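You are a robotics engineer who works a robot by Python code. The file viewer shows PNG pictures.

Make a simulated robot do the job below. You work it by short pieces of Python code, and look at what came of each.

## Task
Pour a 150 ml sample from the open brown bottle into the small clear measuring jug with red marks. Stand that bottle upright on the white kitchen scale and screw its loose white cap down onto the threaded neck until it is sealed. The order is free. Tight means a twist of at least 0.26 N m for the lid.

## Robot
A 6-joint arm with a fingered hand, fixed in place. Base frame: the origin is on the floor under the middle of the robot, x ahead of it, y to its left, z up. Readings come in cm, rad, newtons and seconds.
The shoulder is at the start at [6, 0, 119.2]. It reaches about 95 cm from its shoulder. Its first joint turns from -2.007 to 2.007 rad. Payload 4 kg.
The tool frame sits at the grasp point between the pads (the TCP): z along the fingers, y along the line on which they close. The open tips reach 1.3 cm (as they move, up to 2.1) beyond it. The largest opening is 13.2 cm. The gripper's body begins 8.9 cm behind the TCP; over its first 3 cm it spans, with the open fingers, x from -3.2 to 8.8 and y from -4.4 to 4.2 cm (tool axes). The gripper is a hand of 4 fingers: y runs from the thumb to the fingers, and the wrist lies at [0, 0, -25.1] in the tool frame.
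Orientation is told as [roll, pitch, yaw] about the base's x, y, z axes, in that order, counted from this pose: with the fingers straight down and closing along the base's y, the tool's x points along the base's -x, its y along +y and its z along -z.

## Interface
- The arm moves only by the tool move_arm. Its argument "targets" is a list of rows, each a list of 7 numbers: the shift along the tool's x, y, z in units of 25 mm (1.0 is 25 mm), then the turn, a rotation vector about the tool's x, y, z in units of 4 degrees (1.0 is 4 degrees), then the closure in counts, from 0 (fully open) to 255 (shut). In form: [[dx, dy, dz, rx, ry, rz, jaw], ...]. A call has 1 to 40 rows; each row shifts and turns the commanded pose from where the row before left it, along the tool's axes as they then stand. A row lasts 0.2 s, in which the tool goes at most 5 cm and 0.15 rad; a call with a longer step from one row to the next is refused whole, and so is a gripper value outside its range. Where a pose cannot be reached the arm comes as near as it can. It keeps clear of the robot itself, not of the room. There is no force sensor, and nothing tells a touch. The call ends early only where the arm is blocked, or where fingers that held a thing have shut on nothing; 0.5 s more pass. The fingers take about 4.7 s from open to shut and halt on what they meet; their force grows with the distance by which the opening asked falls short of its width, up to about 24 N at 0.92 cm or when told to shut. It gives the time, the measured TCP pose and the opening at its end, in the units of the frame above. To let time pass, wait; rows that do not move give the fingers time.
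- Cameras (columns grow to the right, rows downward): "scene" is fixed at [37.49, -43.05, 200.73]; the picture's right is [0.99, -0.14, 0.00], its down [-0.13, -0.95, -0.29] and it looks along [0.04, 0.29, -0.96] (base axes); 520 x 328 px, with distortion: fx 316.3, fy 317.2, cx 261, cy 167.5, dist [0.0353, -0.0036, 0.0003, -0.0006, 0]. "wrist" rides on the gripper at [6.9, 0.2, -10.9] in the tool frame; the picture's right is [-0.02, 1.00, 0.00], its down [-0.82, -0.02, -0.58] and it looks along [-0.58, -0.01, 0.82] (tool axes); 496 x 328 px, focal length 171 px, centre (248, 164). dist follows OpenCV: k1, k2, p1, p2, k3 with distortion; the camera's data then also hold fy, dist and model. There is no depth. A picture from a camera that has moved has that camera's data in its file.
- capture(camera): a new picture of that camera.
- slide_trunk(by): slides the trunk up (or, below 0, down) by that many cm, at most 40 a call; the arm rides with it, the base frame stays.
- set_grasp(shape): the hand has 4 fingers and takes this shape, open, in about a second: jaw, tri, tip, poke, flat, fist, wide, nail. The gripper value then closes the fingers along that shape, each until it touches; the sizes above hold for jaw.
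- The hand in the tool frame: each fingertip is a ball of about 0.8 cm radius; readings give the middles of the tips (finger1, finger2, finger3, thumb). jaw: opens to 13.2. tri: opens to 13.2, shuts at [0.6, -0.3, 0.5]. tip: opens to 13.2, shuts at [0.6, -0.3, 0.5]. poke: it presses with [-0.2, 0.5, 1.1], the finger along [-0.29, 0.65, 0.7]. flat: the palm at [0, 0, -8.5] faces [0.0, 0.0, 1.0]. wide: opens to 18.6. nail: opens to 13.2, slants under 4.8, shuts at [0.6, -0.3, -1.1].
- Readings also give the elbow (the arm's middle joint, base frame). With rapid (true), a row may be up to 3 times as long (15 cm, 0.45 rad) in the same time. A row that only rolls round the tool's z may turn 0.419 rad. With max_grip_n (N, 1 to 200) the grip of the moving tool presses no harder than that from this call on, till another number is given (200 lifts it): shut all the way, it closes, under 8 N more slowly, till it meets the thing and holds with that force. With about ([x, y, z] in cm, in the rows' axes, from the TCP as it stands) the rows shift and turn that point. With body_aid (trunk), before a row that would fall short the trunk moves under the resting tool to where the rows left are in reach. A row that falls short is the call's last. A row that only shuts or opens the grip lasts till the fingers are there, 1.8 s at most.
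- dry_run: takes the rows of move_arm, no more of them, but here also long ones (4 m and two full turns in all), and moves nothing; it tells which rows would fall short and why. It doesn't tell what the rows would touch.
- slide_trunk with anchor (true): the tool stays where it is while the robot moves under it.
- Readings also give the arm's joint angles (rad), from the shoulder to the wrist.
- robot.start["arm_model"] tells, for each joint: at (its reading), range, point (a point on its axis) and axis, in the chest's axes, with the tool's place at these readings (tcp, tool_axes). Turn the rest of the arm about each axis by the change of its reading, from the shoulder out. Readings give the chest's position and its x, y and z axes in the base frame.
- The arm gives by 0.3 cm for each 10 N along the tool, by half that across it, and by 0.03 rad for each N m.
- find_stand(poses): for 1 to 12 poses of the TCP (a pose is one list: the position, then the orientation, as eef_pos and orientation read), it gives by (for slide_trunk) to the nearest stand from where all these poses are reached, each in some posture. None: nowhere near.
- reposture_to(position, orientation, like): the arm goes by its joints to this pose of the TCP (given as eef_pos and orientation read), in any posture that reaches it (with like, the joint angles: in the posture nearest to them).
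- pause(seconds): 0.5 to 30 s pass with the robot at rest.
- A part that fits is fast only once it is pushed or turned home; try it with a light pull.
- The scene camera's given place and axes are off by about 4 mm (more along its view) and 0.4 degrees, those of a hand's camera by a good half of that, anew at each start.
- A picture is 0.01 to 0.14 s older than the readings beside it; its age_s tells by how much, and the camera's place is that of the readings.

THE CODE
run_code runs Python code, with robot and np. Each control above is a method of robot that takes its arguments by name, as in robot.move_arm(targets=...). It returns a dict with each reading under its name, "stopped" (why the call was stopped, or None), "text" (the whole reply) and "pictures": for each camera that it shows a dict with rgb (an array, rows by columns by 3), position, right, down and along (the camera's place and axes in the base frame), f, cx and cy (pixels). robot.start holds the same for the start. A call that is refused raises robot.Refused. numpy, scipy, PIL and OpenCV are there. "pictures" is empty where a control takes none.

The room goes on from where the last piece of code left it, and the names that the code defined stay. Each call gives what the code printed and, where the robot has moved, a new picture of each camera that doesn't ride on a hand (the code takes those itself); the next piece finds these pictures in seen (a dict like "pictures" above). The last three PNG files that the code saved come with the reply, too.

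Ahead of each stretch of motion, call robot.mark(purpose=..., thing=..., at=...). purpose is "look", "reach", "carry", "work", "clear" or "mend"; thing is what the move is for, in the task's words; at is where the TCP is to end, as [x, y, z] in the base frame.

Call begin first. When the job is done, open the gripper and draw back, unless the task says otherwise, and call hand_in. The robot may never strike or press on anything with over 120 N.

Request:
begin()

```text
The code runs in /workdir/runs/start0.
time: 0.0
eef_pos: [39.69, 9.84, 134.56]
orientation: [-0.001, 0.0, 0.0]
width: 13.19
shape: jaw
fingertips: [[1.81, 7.4, 0.49], [-1.76, 7.35, 0.53], [-1.84, -7.45, 0.47], [1.83, -7.42, 0.5]]
joint angles: [-0.286, 0.03, 0.0, 1.611, 0.0, 1.501, -1.285]
elbow: [10.79, 1.59, 158.07]
trunk travel left (down, up): [-89.9, 9.1]
chest position: [0.04, -0.03, 119.19]
chest axes: [[1.0, 0.0002, 0.0], [-0.0002, 1.0, 0.0], [0.0, 0.0, 1.0]]
at 0 s; pictures: scene
```

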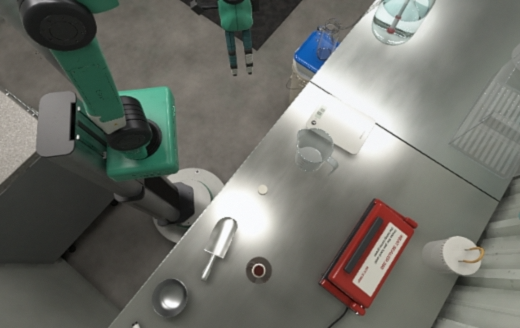

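```python
import numpy as np, cv2
from PIL import Image
for k,v in robot.start.items():
    if k!='pictures': print(k, v)
p=robot.start['pictures']
for c in p:
    print(c,{k:v for k,v in p[c].items() if k!='rgb'})
s=robot.capture(camera='scene')['pictures']['scene']
w=robot.capture(camera='wrist')['pictures']['wrist']
print({k:v for k,v in w.items() if k!='rgb'})
Image.fromarray(s['rgb']).resize((1560,984),Image.BICUBIC).save('s.png')
Image.fromarray(w['rgb']).resize((1488,984),Image.BICUBIC).save('w.png')
Image.fromarray(s['rgb'][90:300,200:400]).resize((1200,1260),Image.BICUBIC).save('c.png')
```

```text
stopped None
text time: 0.0
eef_pos: [39.69, 9.84, 134.56]
orientation: [-0.001, 0.0, 0.0]
width: 13.19
shape: jaw
fingertips: [[1.81, 7.4, 0.49], [-1.76, 7.35, 0.53], [-1.84, -7.45, 0.47], [1.83, -7.42, 0.5]]
joint angles: [-0.286, 0.03, 0.0, 1.611, 0.0, 1.501, -1.285]
elbow: [10.79, 1.59, 158.07]
trunk travel left (down, up): [-89.9, 9.1]
chest position: [0.04, -0.03, 119.19]
chest axes: [[1.0, 0.0002, 0.0], [-0.0002, 1.0, 0.0], [0.0, 0.0, 1.0]]
time 0.0
eef_pos [39.69, 9.84, 134.56]
orientation [-0.001, 0.0, 0.0]
width 13.19
shape jaw
fingertips [[1.81, 7.4, 0.49], [-1.76, 7.35, 0.53], [-1.84, -7.45, 0.47], [1.83, -7.42, 0.5]]
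joint angles [-0.286, 0.03, 0.0, 1.611, 0.0, 1.501, -1.285]
elbow [10.79, 1.59, 158.07]
trunk travel left (down, up) [-89.9, 9.1]
chest position [0.04, -0.03, 119.19]
chest axes [[1.0, 0.0002, 0.0], [-0.0002, 1.0, 0.0], [0.0, 0.0, 1.0]]
arm_model {'at': [-0.28588, 0.03019, 0.0, 1.61024, -0.00017, 1.50116, -1.28509], 'range': [[-1.95477, 1.95477], [-0.31416, 2.70526], [0.0, 0.0], [0.03491, 2.56563], [-2.86234, 2.86234], [-2.00713, 2.00713], [-3.00197, 3.00197]], 'point': [[6.0, 0.0, -10.0], [6.0, 0.0, 0.0], [6.34, 0.1, 11.69], [10.7, 1.38, 38.85], [20.15, 4.16, 41.9], [39.68, 9.9, 40.48], [39.68, 9.9, 33.48]], 'axis': [[0.0, 0.0, -1.0], [-0.282, 0.9594, 0.0], [0.0, 0.0, 0.0], [-0.282, 0.9594, 0.0], [0.9571, 0.2813, -0.0696], [-0.282, 0.9594, -0.0001], [0.0001, -0.0001, -1.0]], 'slides': [False, False, False, False, False, False, False], 'tcp': [39.68, 9.9, 15.35], 'tool_axes': [[-1.0, -0.0002, -0.0001], [-0.0002, 1.0, -0.0001], [0.0001, -0.0001, -1.0]]}
scene {'position': array([ 37.49, -43.05, 200.73]), 'right': array([ 0.9904, -0.1385,  0.    ]), 'down': array([-0.1323, -0.9464, -0.2946]), 'along': array([ 0.0408,  0.2918, -0.9556]), 'f': 316.3, 'cx': 261.0, 'cy': 167.5, 'fy': 317.2, 'dist': array([ 0.0353, -0.0036,  0.0003, -0.0006,  0.    ]), 'model': 'radial', 'age_s': 0.034}
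wrist {'position': array([ 32.8 ,  10.1 , 145.33]), 'right': array([2.420e-02, 9.997e-01, 1.000e-04]), 'down': array([ 0.8165, -0.0199,  0.5769]), 'along': array([ 0.5768, -0.0138, -0.8168]), 'f': 171.0, 'cx': 248.0, 'cy': 164.0, 'age_s': 0.021}
{'position': array([ 32.8 ,  10.1 , 145.33]), 'right': array([2.420e-02, 9.997e-01, 1.000e-04]), 'down': array([ 0.8165, -0.0199,  0.5769]), 'along': array([ 0.5768, -0.0138, -0.8168]), 'f': 171.0, 'cx': 248.0, 'cy': 164.0, 'age_s': 0.021}
at 0 s; pictures: s.png, w.png, c.png
```

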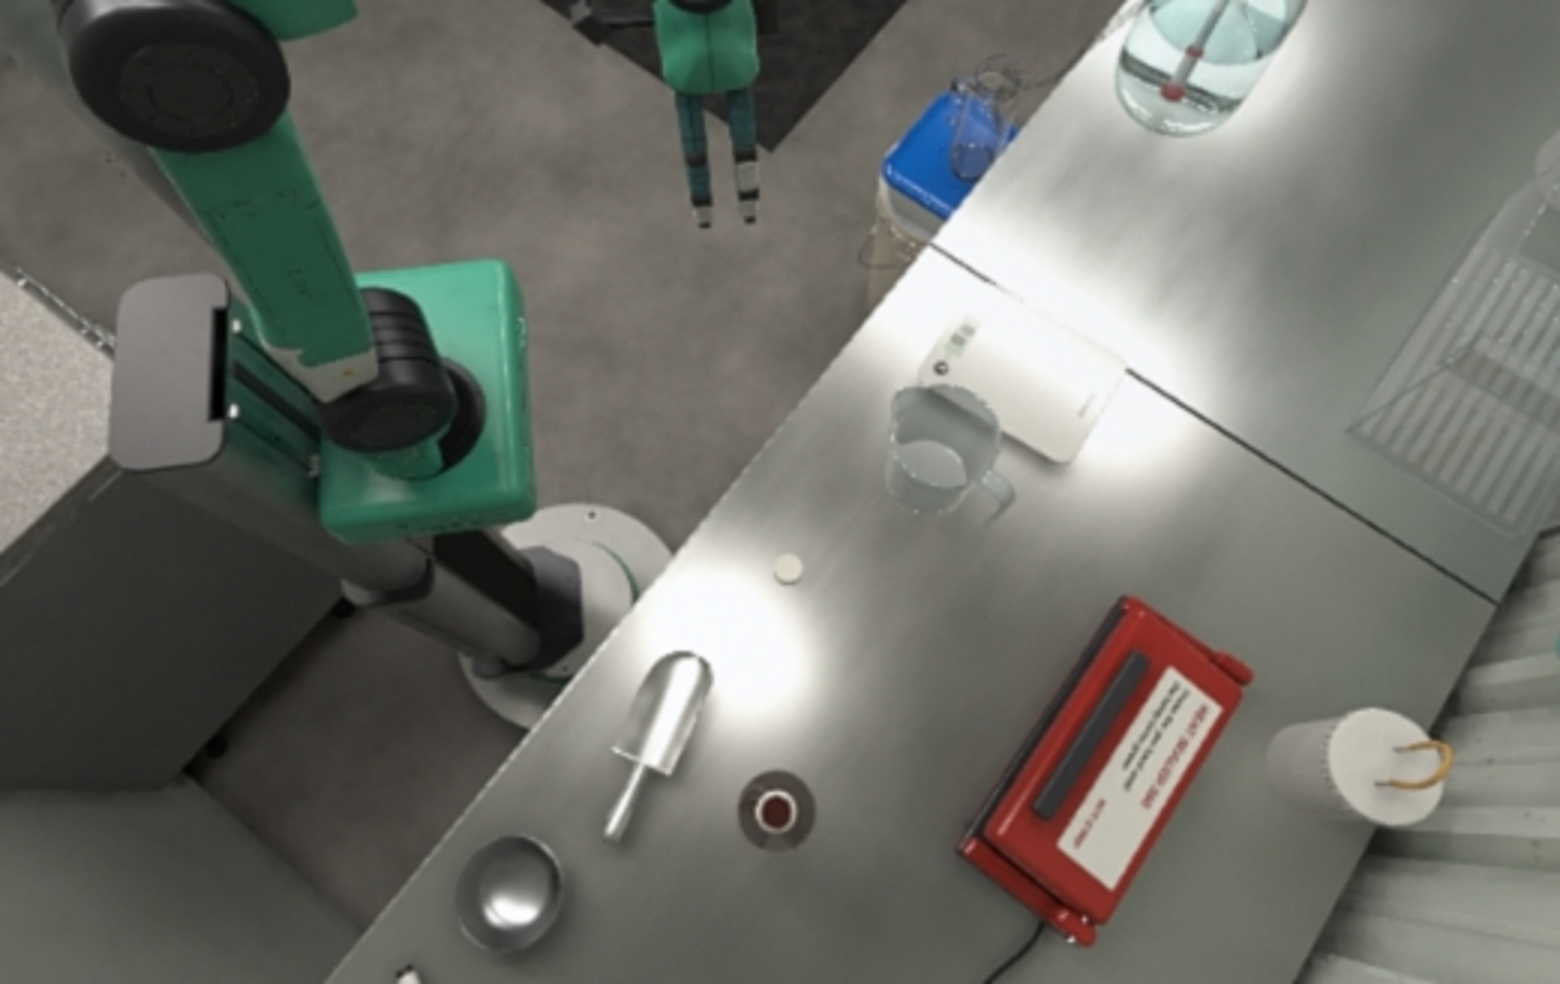

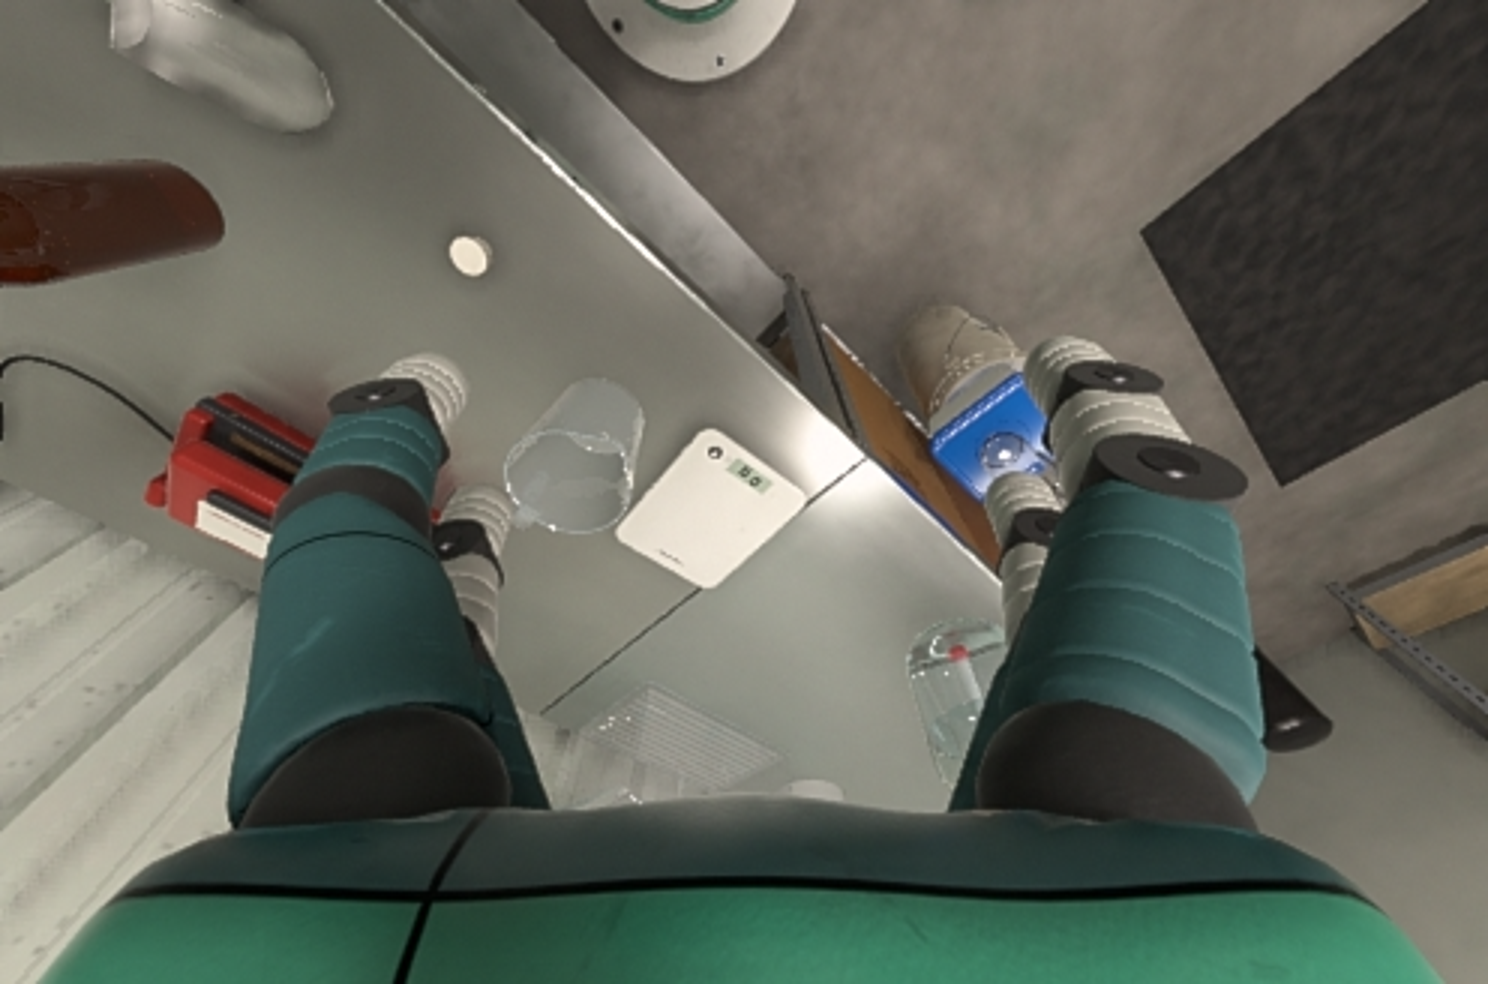

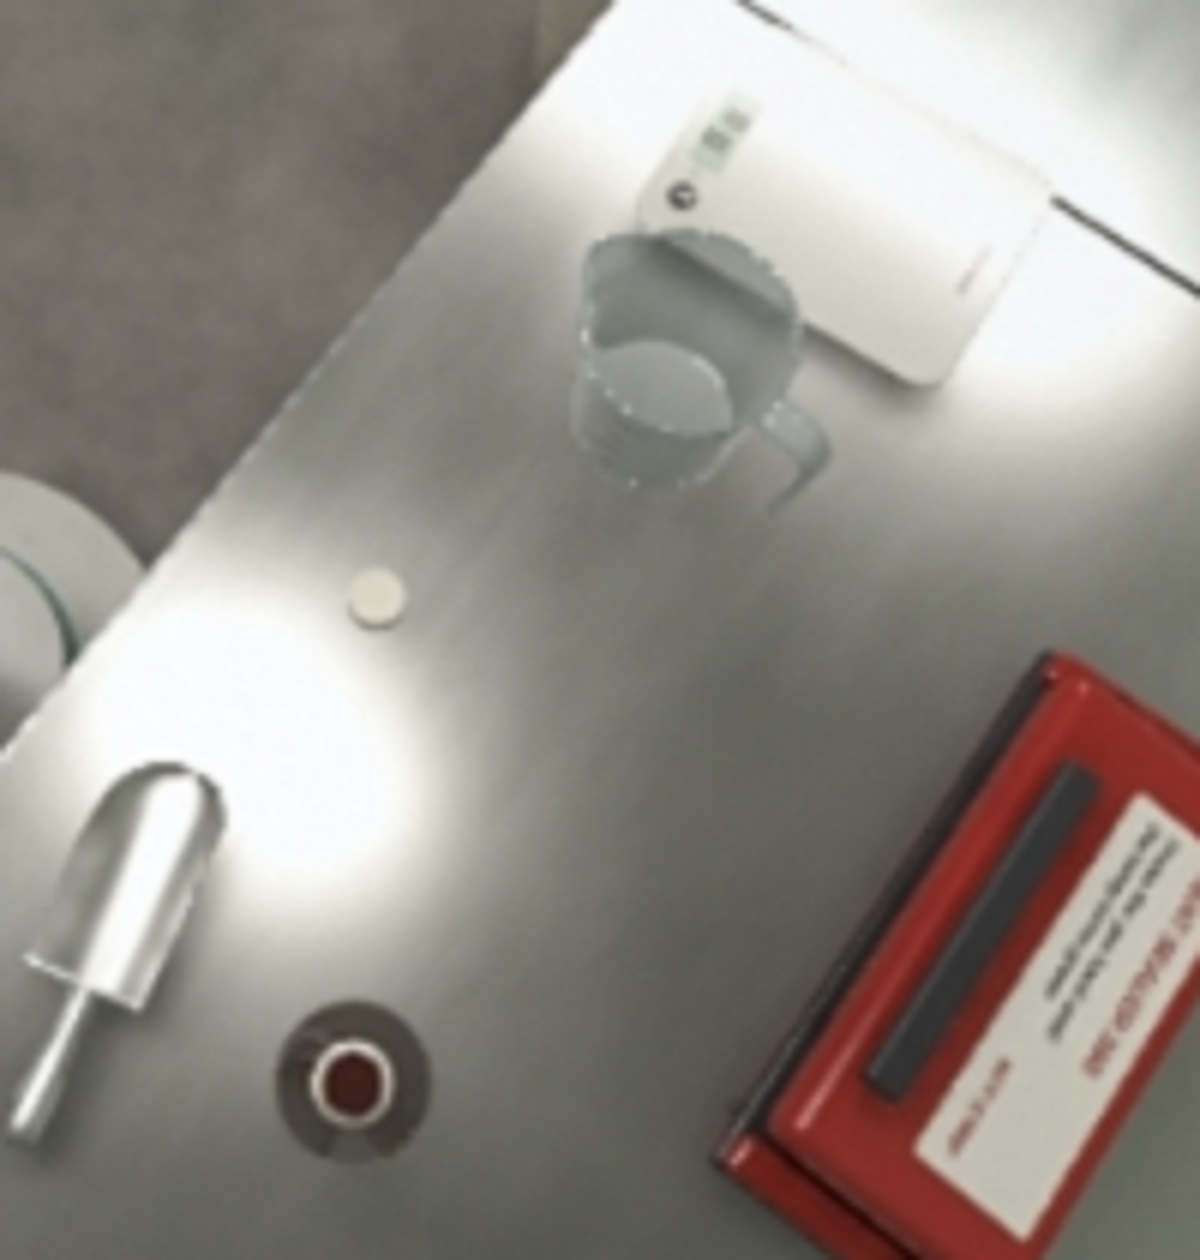

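```python
S0=s;W0=w
def ray(c,u,v):
    if 'dist' in c:
        K=np.array([[c['f'],0,c['cx']],[0,c['fy'],c['cy']],[0,0,1.]])
        x,y=cv2.undistortPoints(np.array([[[u,v]]],float),K,np.array(c['dist']))[0,0]
    else:
        x=(u-c['cx'])/c['f'];y=(v-c['cy'])/c['f']
    d=c['along']+x*c['right']+y*c['down']
    return np.array(c['position'],float),d/np.linalg.norm(d)
def proj(c,P):
    P=np.atleast_2d(np.array(P,float))-c['position']
    X=np.stack([P@c['right'],P@c['down'],P@c['along']],1)
    if 'dist' in c:
        K=np.array([[c['f'],0,c['cx']],[0,c['fy'],c['cy']],[0,0,1.]])
        return cv2.projectPoints(X,np.zeros(3),np.zeros(3),K,np.array(c['dist']))[0][:,0]
    return np.stack([c['cx']+c['f']*X[:,0]/X[:,2],c['cy']+c['f']*X[:,1]/X[:,2]],1)
def onz(c,u,v,z):
    o,d=ray(c,u,v);return o+d*(z-o[2])/d[2]
def tri(*obs):
    A=np.zeros((3,3));b=np.zeros(3);rs=[]
    for c,u,v in obs:
        o,d=ray(c,u,v);M=np.eye(3)-np.outer(d,d);A+=M;b+=M@o;rs.append((M,o))
    P=np.linalg.solve(A,b)
    return P.round(2),[round(float(np.linalg.norm(M@(P-o))),2) for M,o in rs]
def crop(c,x0,y0,x1,y1,name,k=None,grid=True,pts=None,gain=None):
    im=c['rgb'] if isinstance(c,dict) else c
    k=k or max(1,int(1200/max(x1-x0,y1-y0)))
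    a=im[y0:y1,x0:x1]
    if gain is not None: a=np.clip((a.astype(float)-gain[0])*255/(gain[1]-gain[0]),0,255)
    a=np.clip(a,0,255).astype(np.uint8)
    a=cv2.resize(a,None,fx=k,fy=k,interpolation=cv2.INTER_CUBIC)
    if grid:
        st=10 if k>=6 else 20
        for x in range((x0//st+1)*st,x1,st):
            cv2.line(a,((x-x0)*k,0),((x-x0)*k,12),(255,255,0),1);cv2.putText(a,str(x),((x-x0)*k-12,26),0,0.45,(255,255,0),1)
        for y in range((y0//st+1)*st,y1,st):
            cv2.line(a,(0,(y-y0)*k),(12,(y-y0)*k),(255,255,0),1);cv2.putText(a,str(y),(14,(y-y0)*k+4),0,0.45,(255,255,0),1)
    if pts is not None:
        for u,v in pts:
            if abs(u)<1e4 and abs(v)<1e4: cv2.circle(a,(int((u-x0)*k),int((v-y0)*k)),1,(0,255,0),-1)
    Image.fromarray(a).save(name)
    return k
def avgcap(cam,n=8):
    L=[robot.capture(camera=cam)['pictures'][cam] for i in range(n)]
    c=dict(L[0]);c['rgb']=np.mean([l['rgb'] for l in L],0);return c,np.std([l['rgb'].astype(float) for l in L],0).mean()
print('cap',tri((s,789/3,569/3),(w,468/3,256/3)))
print('button',tri((s,941/3,368/3),(w,715/3,453/3)))
print('seam',tri((s,930/3,243/3),(w,866/3,458/3)))
print('red',tri((s,1175/3,92/3),(w,959/3,654/3)))
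a,sd=avgcap('wrist',3);print(sd)
crop(w,150,110,290,210,'w.png')
crop(w,0,0,180,120,'w2.png')
crop(s,280,90,390,185,'s.png')
```

```text
cap (array([ 42.07, -17.55,  90.26]), [0.31, 0.31])
button (array([64.77,  5.55, 91.  ]), [0.43, 0.43])
seam (array([67.06, 24.55, 89.25]), [0.43, 0.43])
red (array([104.92,  43.39,  90.3 ]), [1.13, 1.13])
3.7231260882899333
at 0 s; pictures: w.png, w2.png, s.png
```

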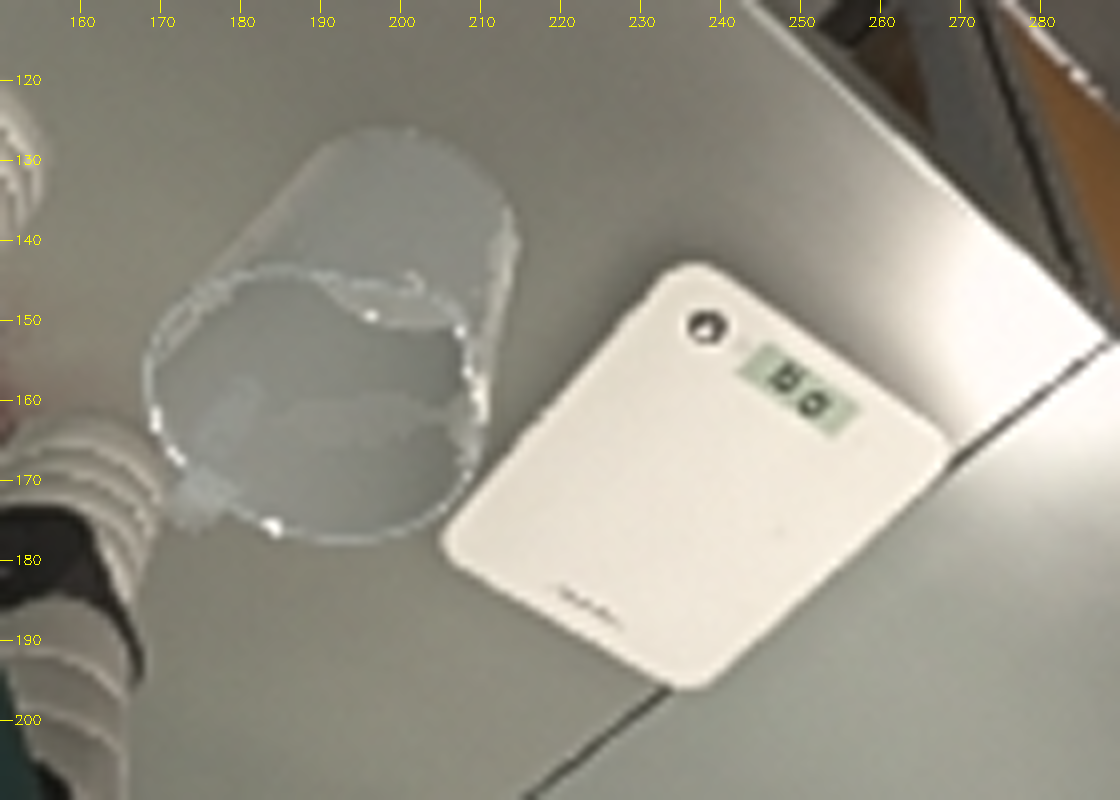

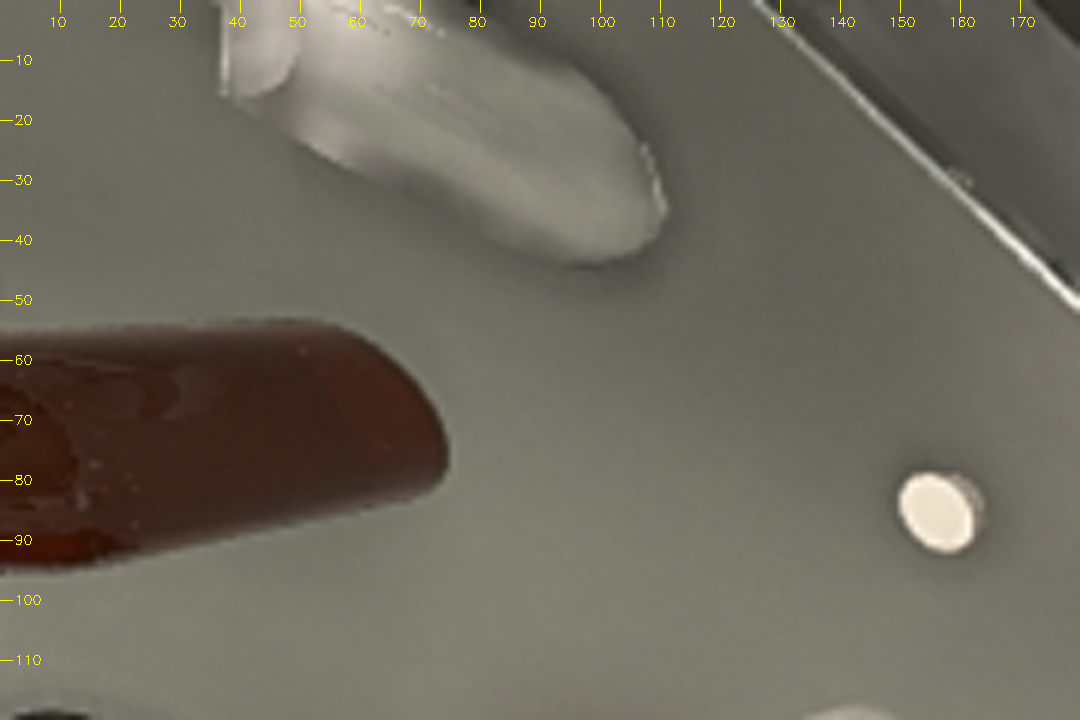

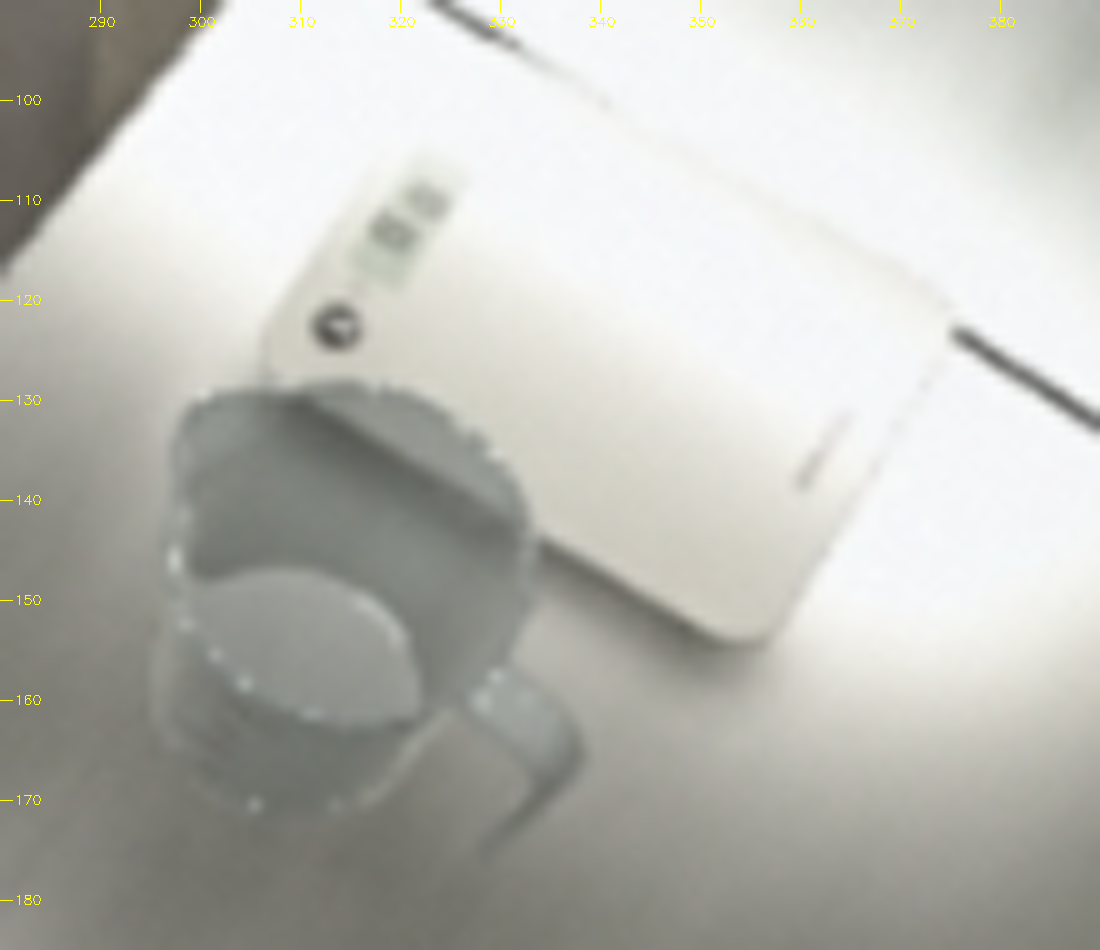

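```python
SA,sd=avgcap('scene',24);print(sd)
WA,sd=avgcap('wrist',24);print(sd)
crop(SA,285,120,345,180,'s.png',gain=(80,190))
crop(SA,235,245,285,295,'s2.png',gain=(10,170))
crop(WA,0,0,496,328,'w.png',k=3,gain=(0,200))
```

```text
0.7412734064765002
5.474486976306194
at 0 s; pictures: s.png, s2.png, w.png
```

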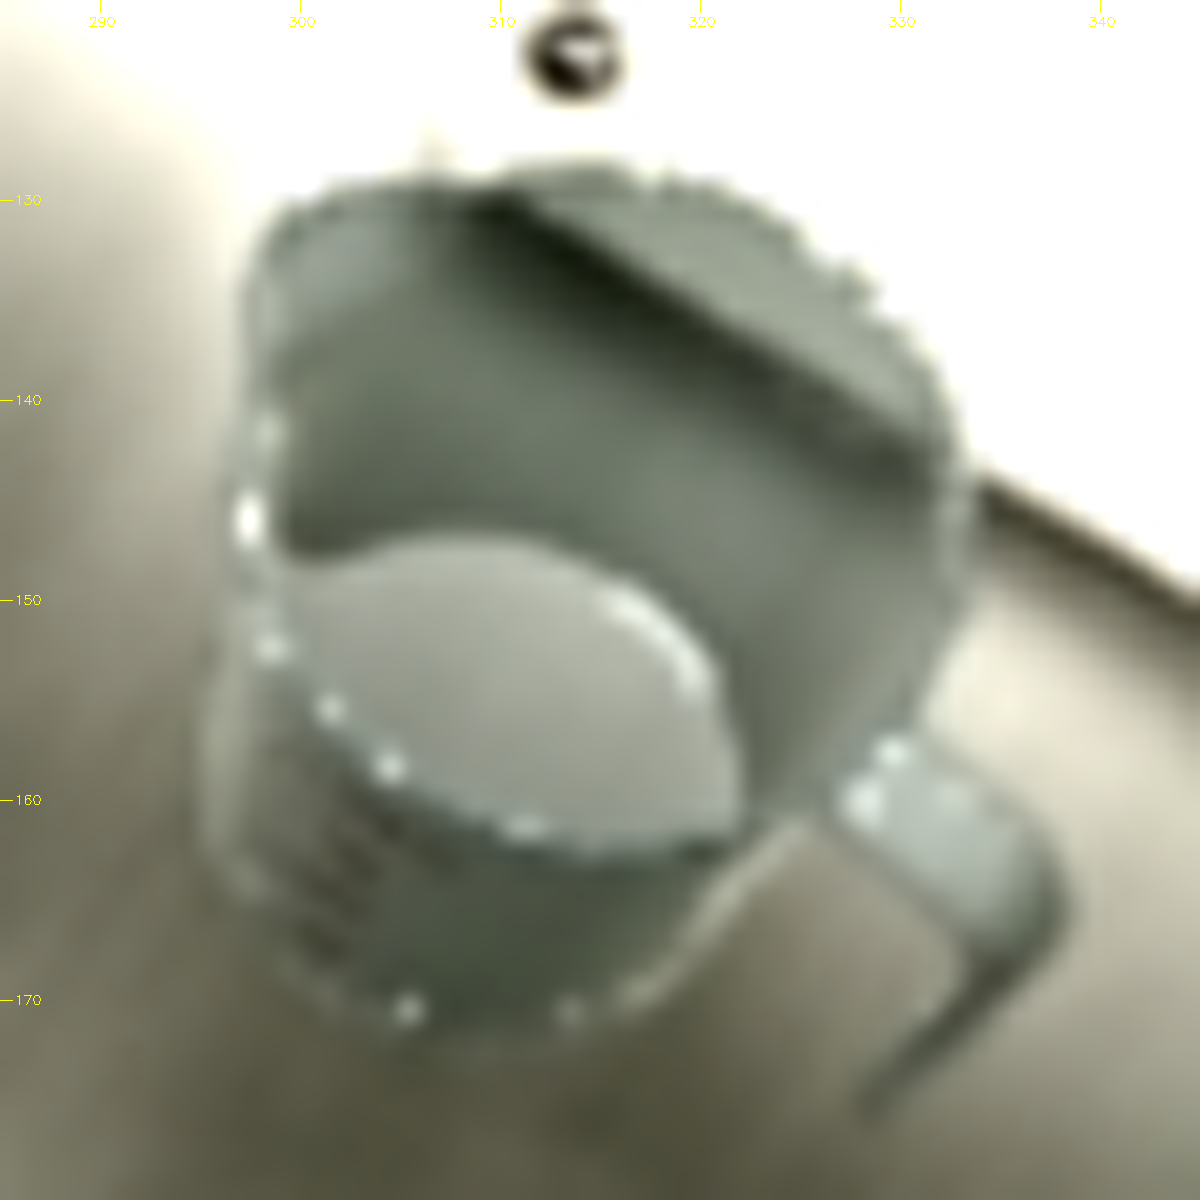

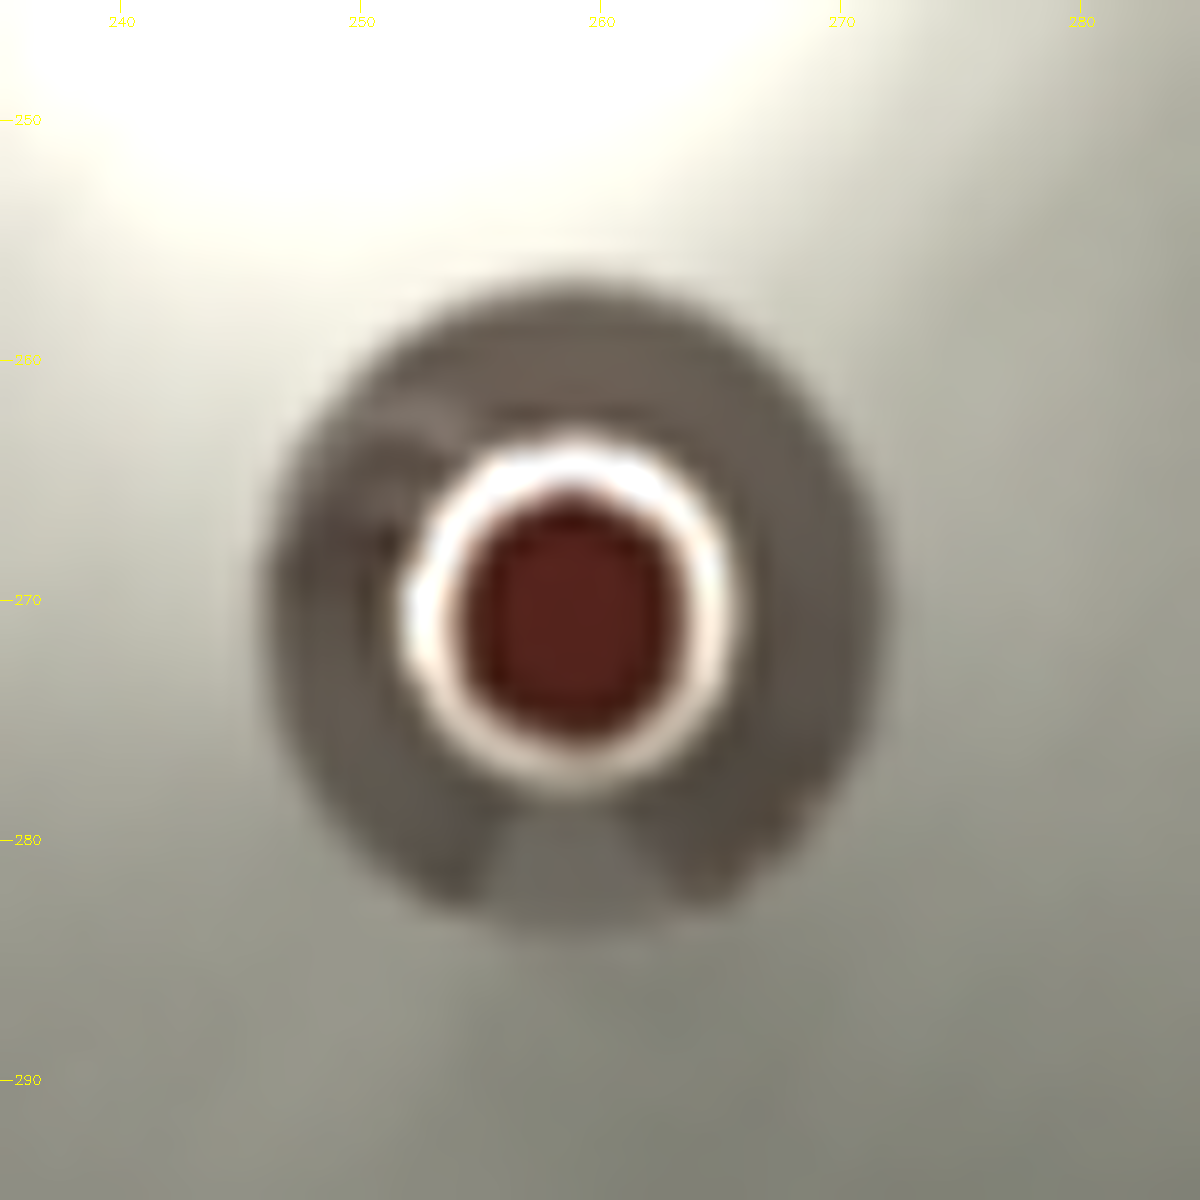

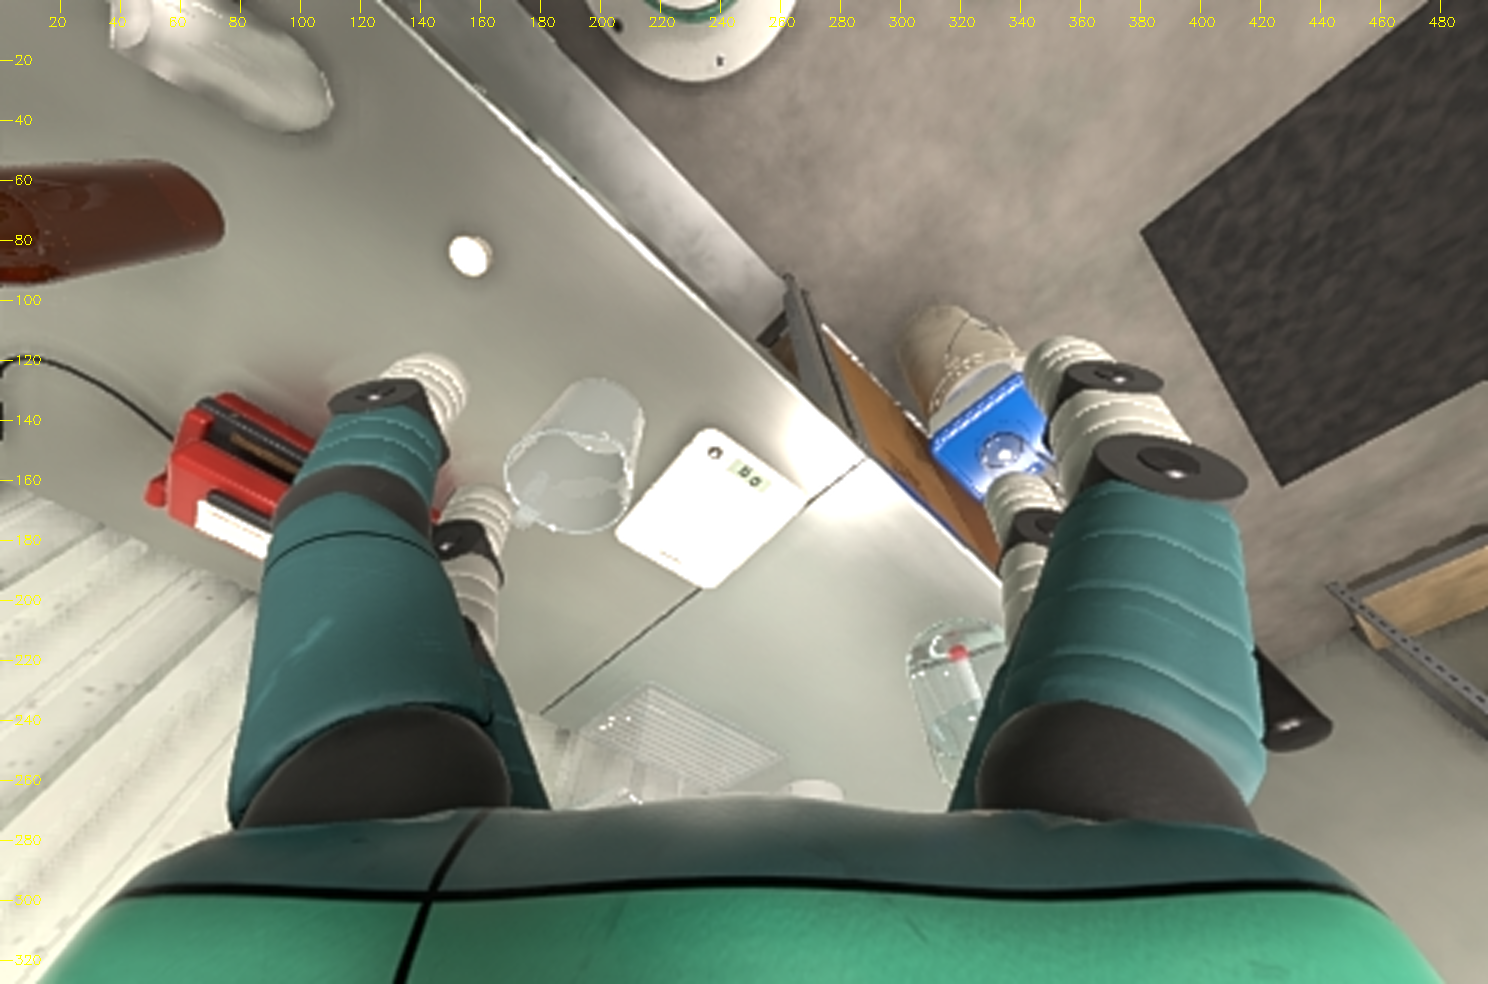

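```python
from scipy.optimize import least_squares
from scipy.spatial.transform import Rotation as Rot, Slerp
def circ(c,r,z,n=72):
    t=np.linspace(0,2*np.pi,n,endpoint=False);return np.stack([c[0]+r*np.cos(t),c[1]+r*np.sin(t),np.full(n,z)],1)
def fitcirc(obs,x0):
    def f(p):
        return [np.linalg.norm(onz(c,u,v,p[2])[:2]-p[:2])-p[3] for c,L in obs for u,v in L]
    r=least_squares(f,x0);return r.x.round(2),np.round(r.fun,2)
print('jug rim',fitcirc([(s,[(297.5,146),(298.6,152.4),(301.5,155.5),(304.5,158.3),(311,161.3),(320,161.7),(330,155),(332.8,146),(330,137),(322,130),(315,128.5)]),(w,[(168.5,156),(169.6,162.5),(172,167),(184.3,175.8),(193,177.5),(203,175),(208.5,169),(173,148),(181,143.8)])],[62,-8,101,5.5]))
print('jug base',fitcirc([(s,[(295.3,160),(297.5,165),(305,171),(311,171.5),(317,169.5),(322,160),(319,151.5),(309,146.5)]),(w,[(191,128.5),(196,126.3),(202,126.3),(208,129.5),(213,135)])],[62,-8,89,4.5]))
for z in (89,100,115): print('bottle',onz(s,258.8,270.3,z), np.linalg.norm(onz(s,246,270.3,z)-onz(s,271.8,270.3,z)),np.linalg.norm(onz(s,252,270.3,z)-onz(s,265.5,270.3,z)))
for uv in [(75,76),(13,78),(0,78)]:
    print(uv,[onz(w,*uv,z).round(1) for z in (88.5,89,100,103,106)])
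print('scale',[onz(w,*uv,91).round(1) for uv in [(236,140.5),(271,166.5),(236,198),(203.5,178.5)]])
print('edge',[onz(s,u/3,v/3,89).round(1) for u,v in [(930,243),(680,550),(330,980)]])
print('scoop',[onz(s,u/3,v/3,91).round(1) for u,v in [(690,650),(712,690),(672,772),(613,748),(612,840)]])
print('sealer',[onz(s,u/3,v/3,95).round(1) for u,v in [(1125,597),(958,850),(1090,945),(1250,670)]])
print('sealer h',tri((s,988/3,828/3),(w,195/3,410/3)))
AM=robot.start['arm_model'];Q0=np.array(AM['at']);RNG=np.array(AM['range'])
def fk(q,cz=119.19,all=False):
    R=np.eye(3);t=np.zeros(3);pts=[]
    for i in range(7):
        a=np.array(AM['axis'][i]);p=np.array(AM['point'][i])
        pts.append(R@p+t+[0.02,-0.03,cz])
        if i==2: continue
        Ri=Rot.from_rotvec(a/np.linalg.norm(a)*(q[i]-Q0[i])).as_matrix()
        t=t+R@(p-Ri@p);R=R@Ri
    P=R@np.array(AM['tcp'])+t+[0.02,-0.03,cz];RR=R@np.array(AM['tool_axes']).T
    return (P,RR,np.array(pts)) if all else (P,RR)
RD=np.diag([-1.,1,-1])
def o2R(o): return Rot.from_euler('xyz',o).as_matrix()@RD
def R2o(R): return Rot.from_matrix(R@RD).as_euler('xyz')
IDX=[0,1,3,4,5,6]
def ik(P,R,q0,cz=119.19):
    def f(x):
        q=np.zeros(7);q[IDX]=x;p,r=fk(q,cz)
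        return np.r_[(p-P)/20,Rot.from_matrix(r@R.T).as_rotvec()]
    x0=np.clip(np.array(q0)[IDX],RNG[IDX,0]+1e-3,RNG[IDX,1]-1e-3)
    r=least_squares(f,x0,bounds=(RNG[IDX,0],RNG[IDX,1]))
    q=np.zeros(7);q[IDX]=r.x;return q,np.linalg.norm(r.fun)
print(fk(Q0))
```

```text
jug rim (array([ 60.53,  -8.06, 103.71,   5.94]), array([ 0.09,  0.43,  0.23,  0.25,  0.18,  0.12, -0.19, -0.38, -0.48,
       -0.35, -0.31, -0.28, -0.18, -0.03,  0.32,  0.51,  0.5 ,  0.35,
       -0.47, -0.3 ]))
jug base (array([60.53, -8.09, 89.01,  4.85]), array([ 0.38,  0.21,  0.19,  0.07,  0.07, -0.11, -0.09,  0.05, -0.4 ,
       -0.32, -0.13, -0.12,  0.21]))
bottle [ 36.56391477 -44.40688573  89.        ] 8.640364506569526 4.521278928506581
bottle [ 36.65508936 -44.27329812 100.        ] 7.789706585042044 4.076151673395397
bottle [ 36.77941836 -44.09113321 115.        ] 6.629718510231851 3.469159961880155
(75, 76) [array([ 39.5, -41.7,  88.5]), array([ 39.5, -41.2,  89. ]), array([ 38.2, -31.2, 100. ]), array([ 37.8, -28.5, 103. ]), array([ 37.5, -25.7, 106. ])]
(13, 78) [array([ 39.6, -60.6,  88.5]), array([ 39.6, -60. ,  89. ]), array([ 38.2, -46.3, 100. ]), array([ 37.9, -42.6, 103. ]), array([ 37.5, -38.8, 106. ])]
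(0, 78) [array([ 39.5, -64.5,  88.5]), array([ 39.5, -63.9,  89. ]), array([ 38.2, -49.4, 100. ]), array([ 37.8, -45.5, 103. ]), array([ 37.5, -41.5, 106. ])]
scale [array([60.9,  5.2, 91. ]), array([72.6, 18.2, 91. ]), array([89.9,  3.3, 91. ]), array([78.1, -9.4, 91. ])]
edge [array([66.8, 24.3, 89. ]), array([ 29.1, -13.2,  89. ]), array([-12.2, -54.2,  89. ])]
scoop [array([ 29.1, -25.6,  91. ]), array([ 31.1, -30.5,  91. ]), array([ 25.7, -38.7,  91. ]), array([ 19.4, -35.3,  91. ]), array([ 18.5, -44.8,  91. ])]
sealer [array([ 78.6, -27.1,  95. ]), array([ 54.9, -50.7,  95. ]), array([ 66.3, -61.3,  95. ]), array([ 90.1, -36.8,  95. ])]
sealer h (array([ 57.14, -49.28,  95.36]), [1.18, 1.18])
(array([ 39.7 ,   9.87, 134.54]), array([[-1.e+00, -2.e-04,  1.e-04],
       [-2.e-04,  1.e+00, -1.e-04],
       [-1.e-04, -1.e-04, -1.e+00]]))
at 0 s; pictures: none, as the robot has not moved
```

```python
def Rz(a): return Rot.from_euler('z',a,degrees=True).as_matrix()
def Ry(a): return Rot.from_euler('y',a,degrees=True).as_matrix()
def Rx(a): return Rot.from_euler('x',a,degrees=True).as_matrix()
def Rh(yaw,down): return Rz(yaw)@Ry(-(90-down))@RD   # camera under the hand
st=dict(P=np.array(robot.start['eef_pos']),R=o2R([0,0,0]),jaw=0,q=np.array(robot.start['joint angles']),cz=119.19)
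def rows_from(poses,jaws=None,P=None,R=None):
    P=st['P'] if P is None else P;R=st['R'] if R is None else R
    rows=[]
    for i,(p,r) in enumerate(poses):
        d=R.T@(np.array(p)-P)/2.5;rv=np.degrees(Rot.from_matrix(R.T@r).as_rotvec())/4
        j=st['jaw'] if jaws is None else (jaws if np.isscalar(jaws) else jaws[i])
        rows.append([*map(float,d),*map(float,rv),float(j)]);P=np.array(p);R=r
    return rows
from scipy.interpolate import CubicSpline, PchipInterpolator
from scipy.spatial.transform import RotationSpline
def path(wps,v=3.0,wv=0.1,n=None,ease=True,start=None):
    wps=[start or (st['P'],st['R'])]+[(np.array(p,float),r) for p,r in wps]
    T=[0]
    for (p0,r0),(p1,r1) in zip(wps,wps[1:]):
        T.append(T[-1]+max(np.linalg.norm(p1-p0)/v,Rot.from_matrix(r0.T@r1).magnitude()/wv,1e-3))
    fp=PchipInterpolator(T,[p for p,r in wps]);rs=Rot.from_matrix([r for p,r in wps])
    fr=Slerp(T,rs)
    n=n or max(1,int(np.ceil(T[-1]))+(2 if ease else 0))
    sp=np.ones(n)
    if ease:
        k=np.arange(n);sp=np.minimum(1,np.minimum(k+1,n-k)/3)
    ts=np.minimum(np.cumsum(sp)/sp.sum()*T[-1],T[-1])
    return [(fp(t),fr(t).as_matrix()) for t in ts]
def check(poses,q=None,cz=None,every=4):
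    q=st['q'] if q is None else q;cz=cz or st['cz'];mx=0
    for i,(p,r) in enumerate(poses):
        q2,e=ik(p,r,q,cz);mx=max(mx,np.abs(q2-q).max());q=q2
        if i%every==0 or i==len(poses)-1 or e>1e-3: print(i,np.round(p,1),q.round(2),round(e,4))
    print('max dq',round(mx,3));return q
LOG=[]
def note(r,show=True):
    st['q']=np.array(r['joint angles']);st['cz']=r['chest position'][2];st['mP']=np.array(r['eef_pos']);st['mR']=o2R(r['orientation']);st['r']=r;LOG.append((r,st['P'].copy(),st['R'].copy()))
    if show: print('t',r['time'],'stopped',r['stopped'],'pos',r['eef_pos'],'err',(st['mP']-st['P']).round(2),'rot err',Rot.from_matrix(st['mR']@st['R'].T).as_rotvec().round(4),'w',r['width'],'q',r['joint angles'],'cz',st['cz'])
def run(poses,jaws=None,show=True,**kw):
    for i in range(0,len(poses),40):
        ps=poses[i:i+40];js=jaws if (jaws is None or np.isscalar(jaws)) else jaws[i:i+40]
        rows=rows_from(ps,js)
        r=robot.move_arm(targets=rows,**kw)
        st['P']=np.array(ps[-1][0],float);st['R']=ps[-1][1];st['jaw']=rows[-1][6]
        note(r,show)
        if r['stopped']: print(r['text']);break
    return r
B=np.array([36.7,-44.3])
Rg=Rh(-90,25);Pg=np.r_[B,100]
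ps=path([([38.3,-9,121],Rh(-65,58)),(Pg-16*Rg[:,2],Rg),(Pg,Rg)])
q=check(ps)
print('carry')
ps2=path([([42,-25,105],Rh(-45,25)),([46,-5,106],Rh(-5,25)),([56,8,106],Rx(25)@Rh(0,25)),([60.5,8,106],Rx(60)@Rh(0,25)),([60.5,9,107],Rx(88)@Rh(0,25))],start=(Pg,Rg))
q=check(ps2,q)
for z in (112,115,118,121):
    print(z,[ (x,round(ik([x,3,z],RD,Q0,128.2)[0][3],2),round(ik([x,3,z],RD,Q0,128.2)[1],3)) for x in (71,72,73,74,75)])
ps=path([([38.3,-9,121],Rh(-65,58))],v=3.5,wv=0.12)
print(robot.dry_run(targets=rows_from(ps))['text'])
```

```text
0 [ 39.7   9.5 134.3] [-0.29  0.02  0.    1.63 -0.01  1.48 -1.26] 0.0
4 [ 39.4   5.4 131.2] [-0.28 -0.07  0.    1.84 -0.16  1.27 -0.91] 0.0
8 [ 38.9  -0.5 127. ] [-0.23 -0.12  0.    2.07 -0.38  1.06 -0.48] 0.0
12 [ 38.4  -7.4 122.1] [-0.14 -0.09  0.    2.28 -0.66  0.88  0.04] 0.0
16 [ 37.6 -15.7 116.1] [-0.04  0.11  0.    2.46 -1.2   0.82  0.72] 0.0
20 [ 36.8 -25.9 109.1] [ 0.15  0.52  0.    2.51 -1.71  1.01  1.41] 0.0
24 [ 36.7 -36.2 103.5] [ 0.41  0.78  0.    2.37 -1.99  1.14  1.58] 0.0
28 [ 36.7 -44.3 100. ] [ 0.61  0.9   0.    2.21 -2.17  1.12  1.54] 0.0
max dq 0.197
carry
0 [ 36.9 -43.6 100.3] [ 0.6   0.89  0.    2.24 -2.2   1.13  1.56] 0.0
4 [ 39.4 -35.1 103.1] [ 0.52  0.79  0.    2.54 -2.52  1.28  1.69] 0.0
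5 [ 40.1 -32.7 103.8] [ 0.47  0.77  0.    2.57 -2.55  1.28  1.68] 0.0453
6 [ 40.7 -30.2 104.3] [ 0.42  0.74  0.    2.57 -2.54  1.24  1.64] 0.1188
7 [ 41.4 -27.6 104.7] [ 0.36  0.7   0.    2.57 -2.54  1.19  1.6 ] 0.1858
8 [ 42.  -25.1 105. ] [ 0.31  0.67  0.    2.57 -2.54  1.12  1.56] 0.2459
9 [ 42.5 -22.4 105.2] [ 0.26  0.62  0.    2.57 -2.55  1.05  1.52] 0.3006
10 [ 43.  -19.6 105.4] [ 0.22  0.57  0.    2.57 -2.58  0.96  1.47] 0.35
11 [ 43.5 -16.7 105.6] [ 0.19  0.52  0.    2.57 -2.63  0.86  1.44] 0.391
12 [ 44.  -13.8 105.8] [ 0.18  0.47  0.    2.57 -2.74  0.77  1.44] 0.4211
13 [ 44.5 -10.9 105.9] [ 0.16  0.44  0.    2.57 -2.86  0.7   1.46] 0.4388
14 [ 45.1  -8.1 106. ] [ 0.09  0.43  0.    2.57 -2.86  0.69  1.44] 0.445
15 [ 45.9  -5.4 106. ] [ 0.02  0.43  0.    2.57 -2.86  0.7   1.43] 0.441
16 [ 47.   -2.7 106. ] [-0.06  0.46  0.    2.57 -2.86  0.75  1.52] 0.4081
17 [ 48.8   0.4 106. ] [-0.14  0.52  0.    2.57 -2.86  0.87  1.64] 0.3437
18 [ 51.    3.4 106. ] [-0.21  0.59  0.    2.57 -2.86  1.02  1.76] 0.2598
19 [ 53.1   5.9 106. ] [-0.27  0.66  0.    2.57 -2.86  1.17  1.87] 0.1797
20 [ 55.    7.6 106. ] [-0.31  0.7   0.    2.57 -2.86  1.27  1.96] 0.1482
21 [ 56.3   8.  106. ] [-0.32  0.73  0.    2.56 -2.86  1.32  2.05] 0.1791
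22 [ 57.3   8.  106. ] [-0.31  0.74  0.    2.53 -2.86  1.33  2.13] 0.2173
23 [ 58.3   8.  106. ] [-0.31  0.76  0.    2.5  -2.86  1.34  2.22] 0.2534
24 [ 59.2   8.  106. ] [-0.31  0.78  0.    2.48 -2.86  1.37  2.32] 0.2869
25 [ 59.9   8.  106. ] [-0.31  0.81  0.    2.46 -2.86  1.41  2.42] 0.3172
26 [ 60.3   8.  106. ] [-0.31  0.84  0.    2.45 -2.86  1.46  2.52] 0.3436
27 [ 60.5   8.  106. ] [-0.32  0.87  0.    2.44 -2.86  1.53  2.63] 0.3651
28 [ 60.5   8.1 106.1] [-0.32  0.9   0.    2.44 -2.86  1.6   2.75] 0.3812
29 [ 60.5   8.2 106.2] [-0.33  0.94  0.    2.44 -2.86  1.68  2.86] 0.3917
30 [ 60.5   8.4 106.4] [-0.33  0.97  0.    2.44 -2.86  1.74  2.97] 0.397
31 [ 60.5   8.7 106.7] [-0.33  0.97  0.    2.43 -2.86  1.75  3.  ] 0.4041
32 [ 60.5   8.9 106.9] [-0.33  0.96  0.    2.42 -2.86  1.75  3.  ] 0.4193
33 [ 60.5   9.  107. ] [-0.34  0.96  0.    2.42 -2.86  1.75  3.  ] 0.4301
max dq 0.154
112 [(71, np.float64(0.88), np.float64(0.0)), (72, np.float64(0.79), np.float64(0.0)), (73, np.float64(0.67), np.float64(0.0)), (74, np.float64(0.52), np.float64(0.0)), (75, np.float64(0.22), np.float64(0.007))]
115 [(71, np.float64(0.84), np.float64(0.0)), (72, np.float64(0.74), np.float64(0.0)), (73, np.float64(0.61), np.float64(0.0)), (74, np.float64(0.41), np.float64(0.0)), (75, np.float64(0.22), np.float64(0.021))]
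118 [(71, np.float64(0.78), np.float64(0.0)), (72, np.float64(0.66), np.float64(0.0)), (73, np.float64(0.51), np.float64(0.0)), (74, np.float64(0.22), np.float64(0.008)), (75, np.float64(0.22), np.float64(0.039))]
121 [(71, np.float64(0.7), np.float64(0.0)), (72, np.float64(0.56), np.float64(0.0)), (73, np.float64(0.23), np.float64(0.0)), (74, np.float64(0.22), np.float64(0.031)), (75, np.float64(0.22), np.float64(0.061))]
every row is in reach
fingertips at the last pose, as now bent (base frame): [[44.5, -4.7, 119.6], [45.8, -7.4, 121.5], [32.4, -13.7, 121.5], [31.1, -10.9, 119.6]]
at 0 s; pictures: scene
```

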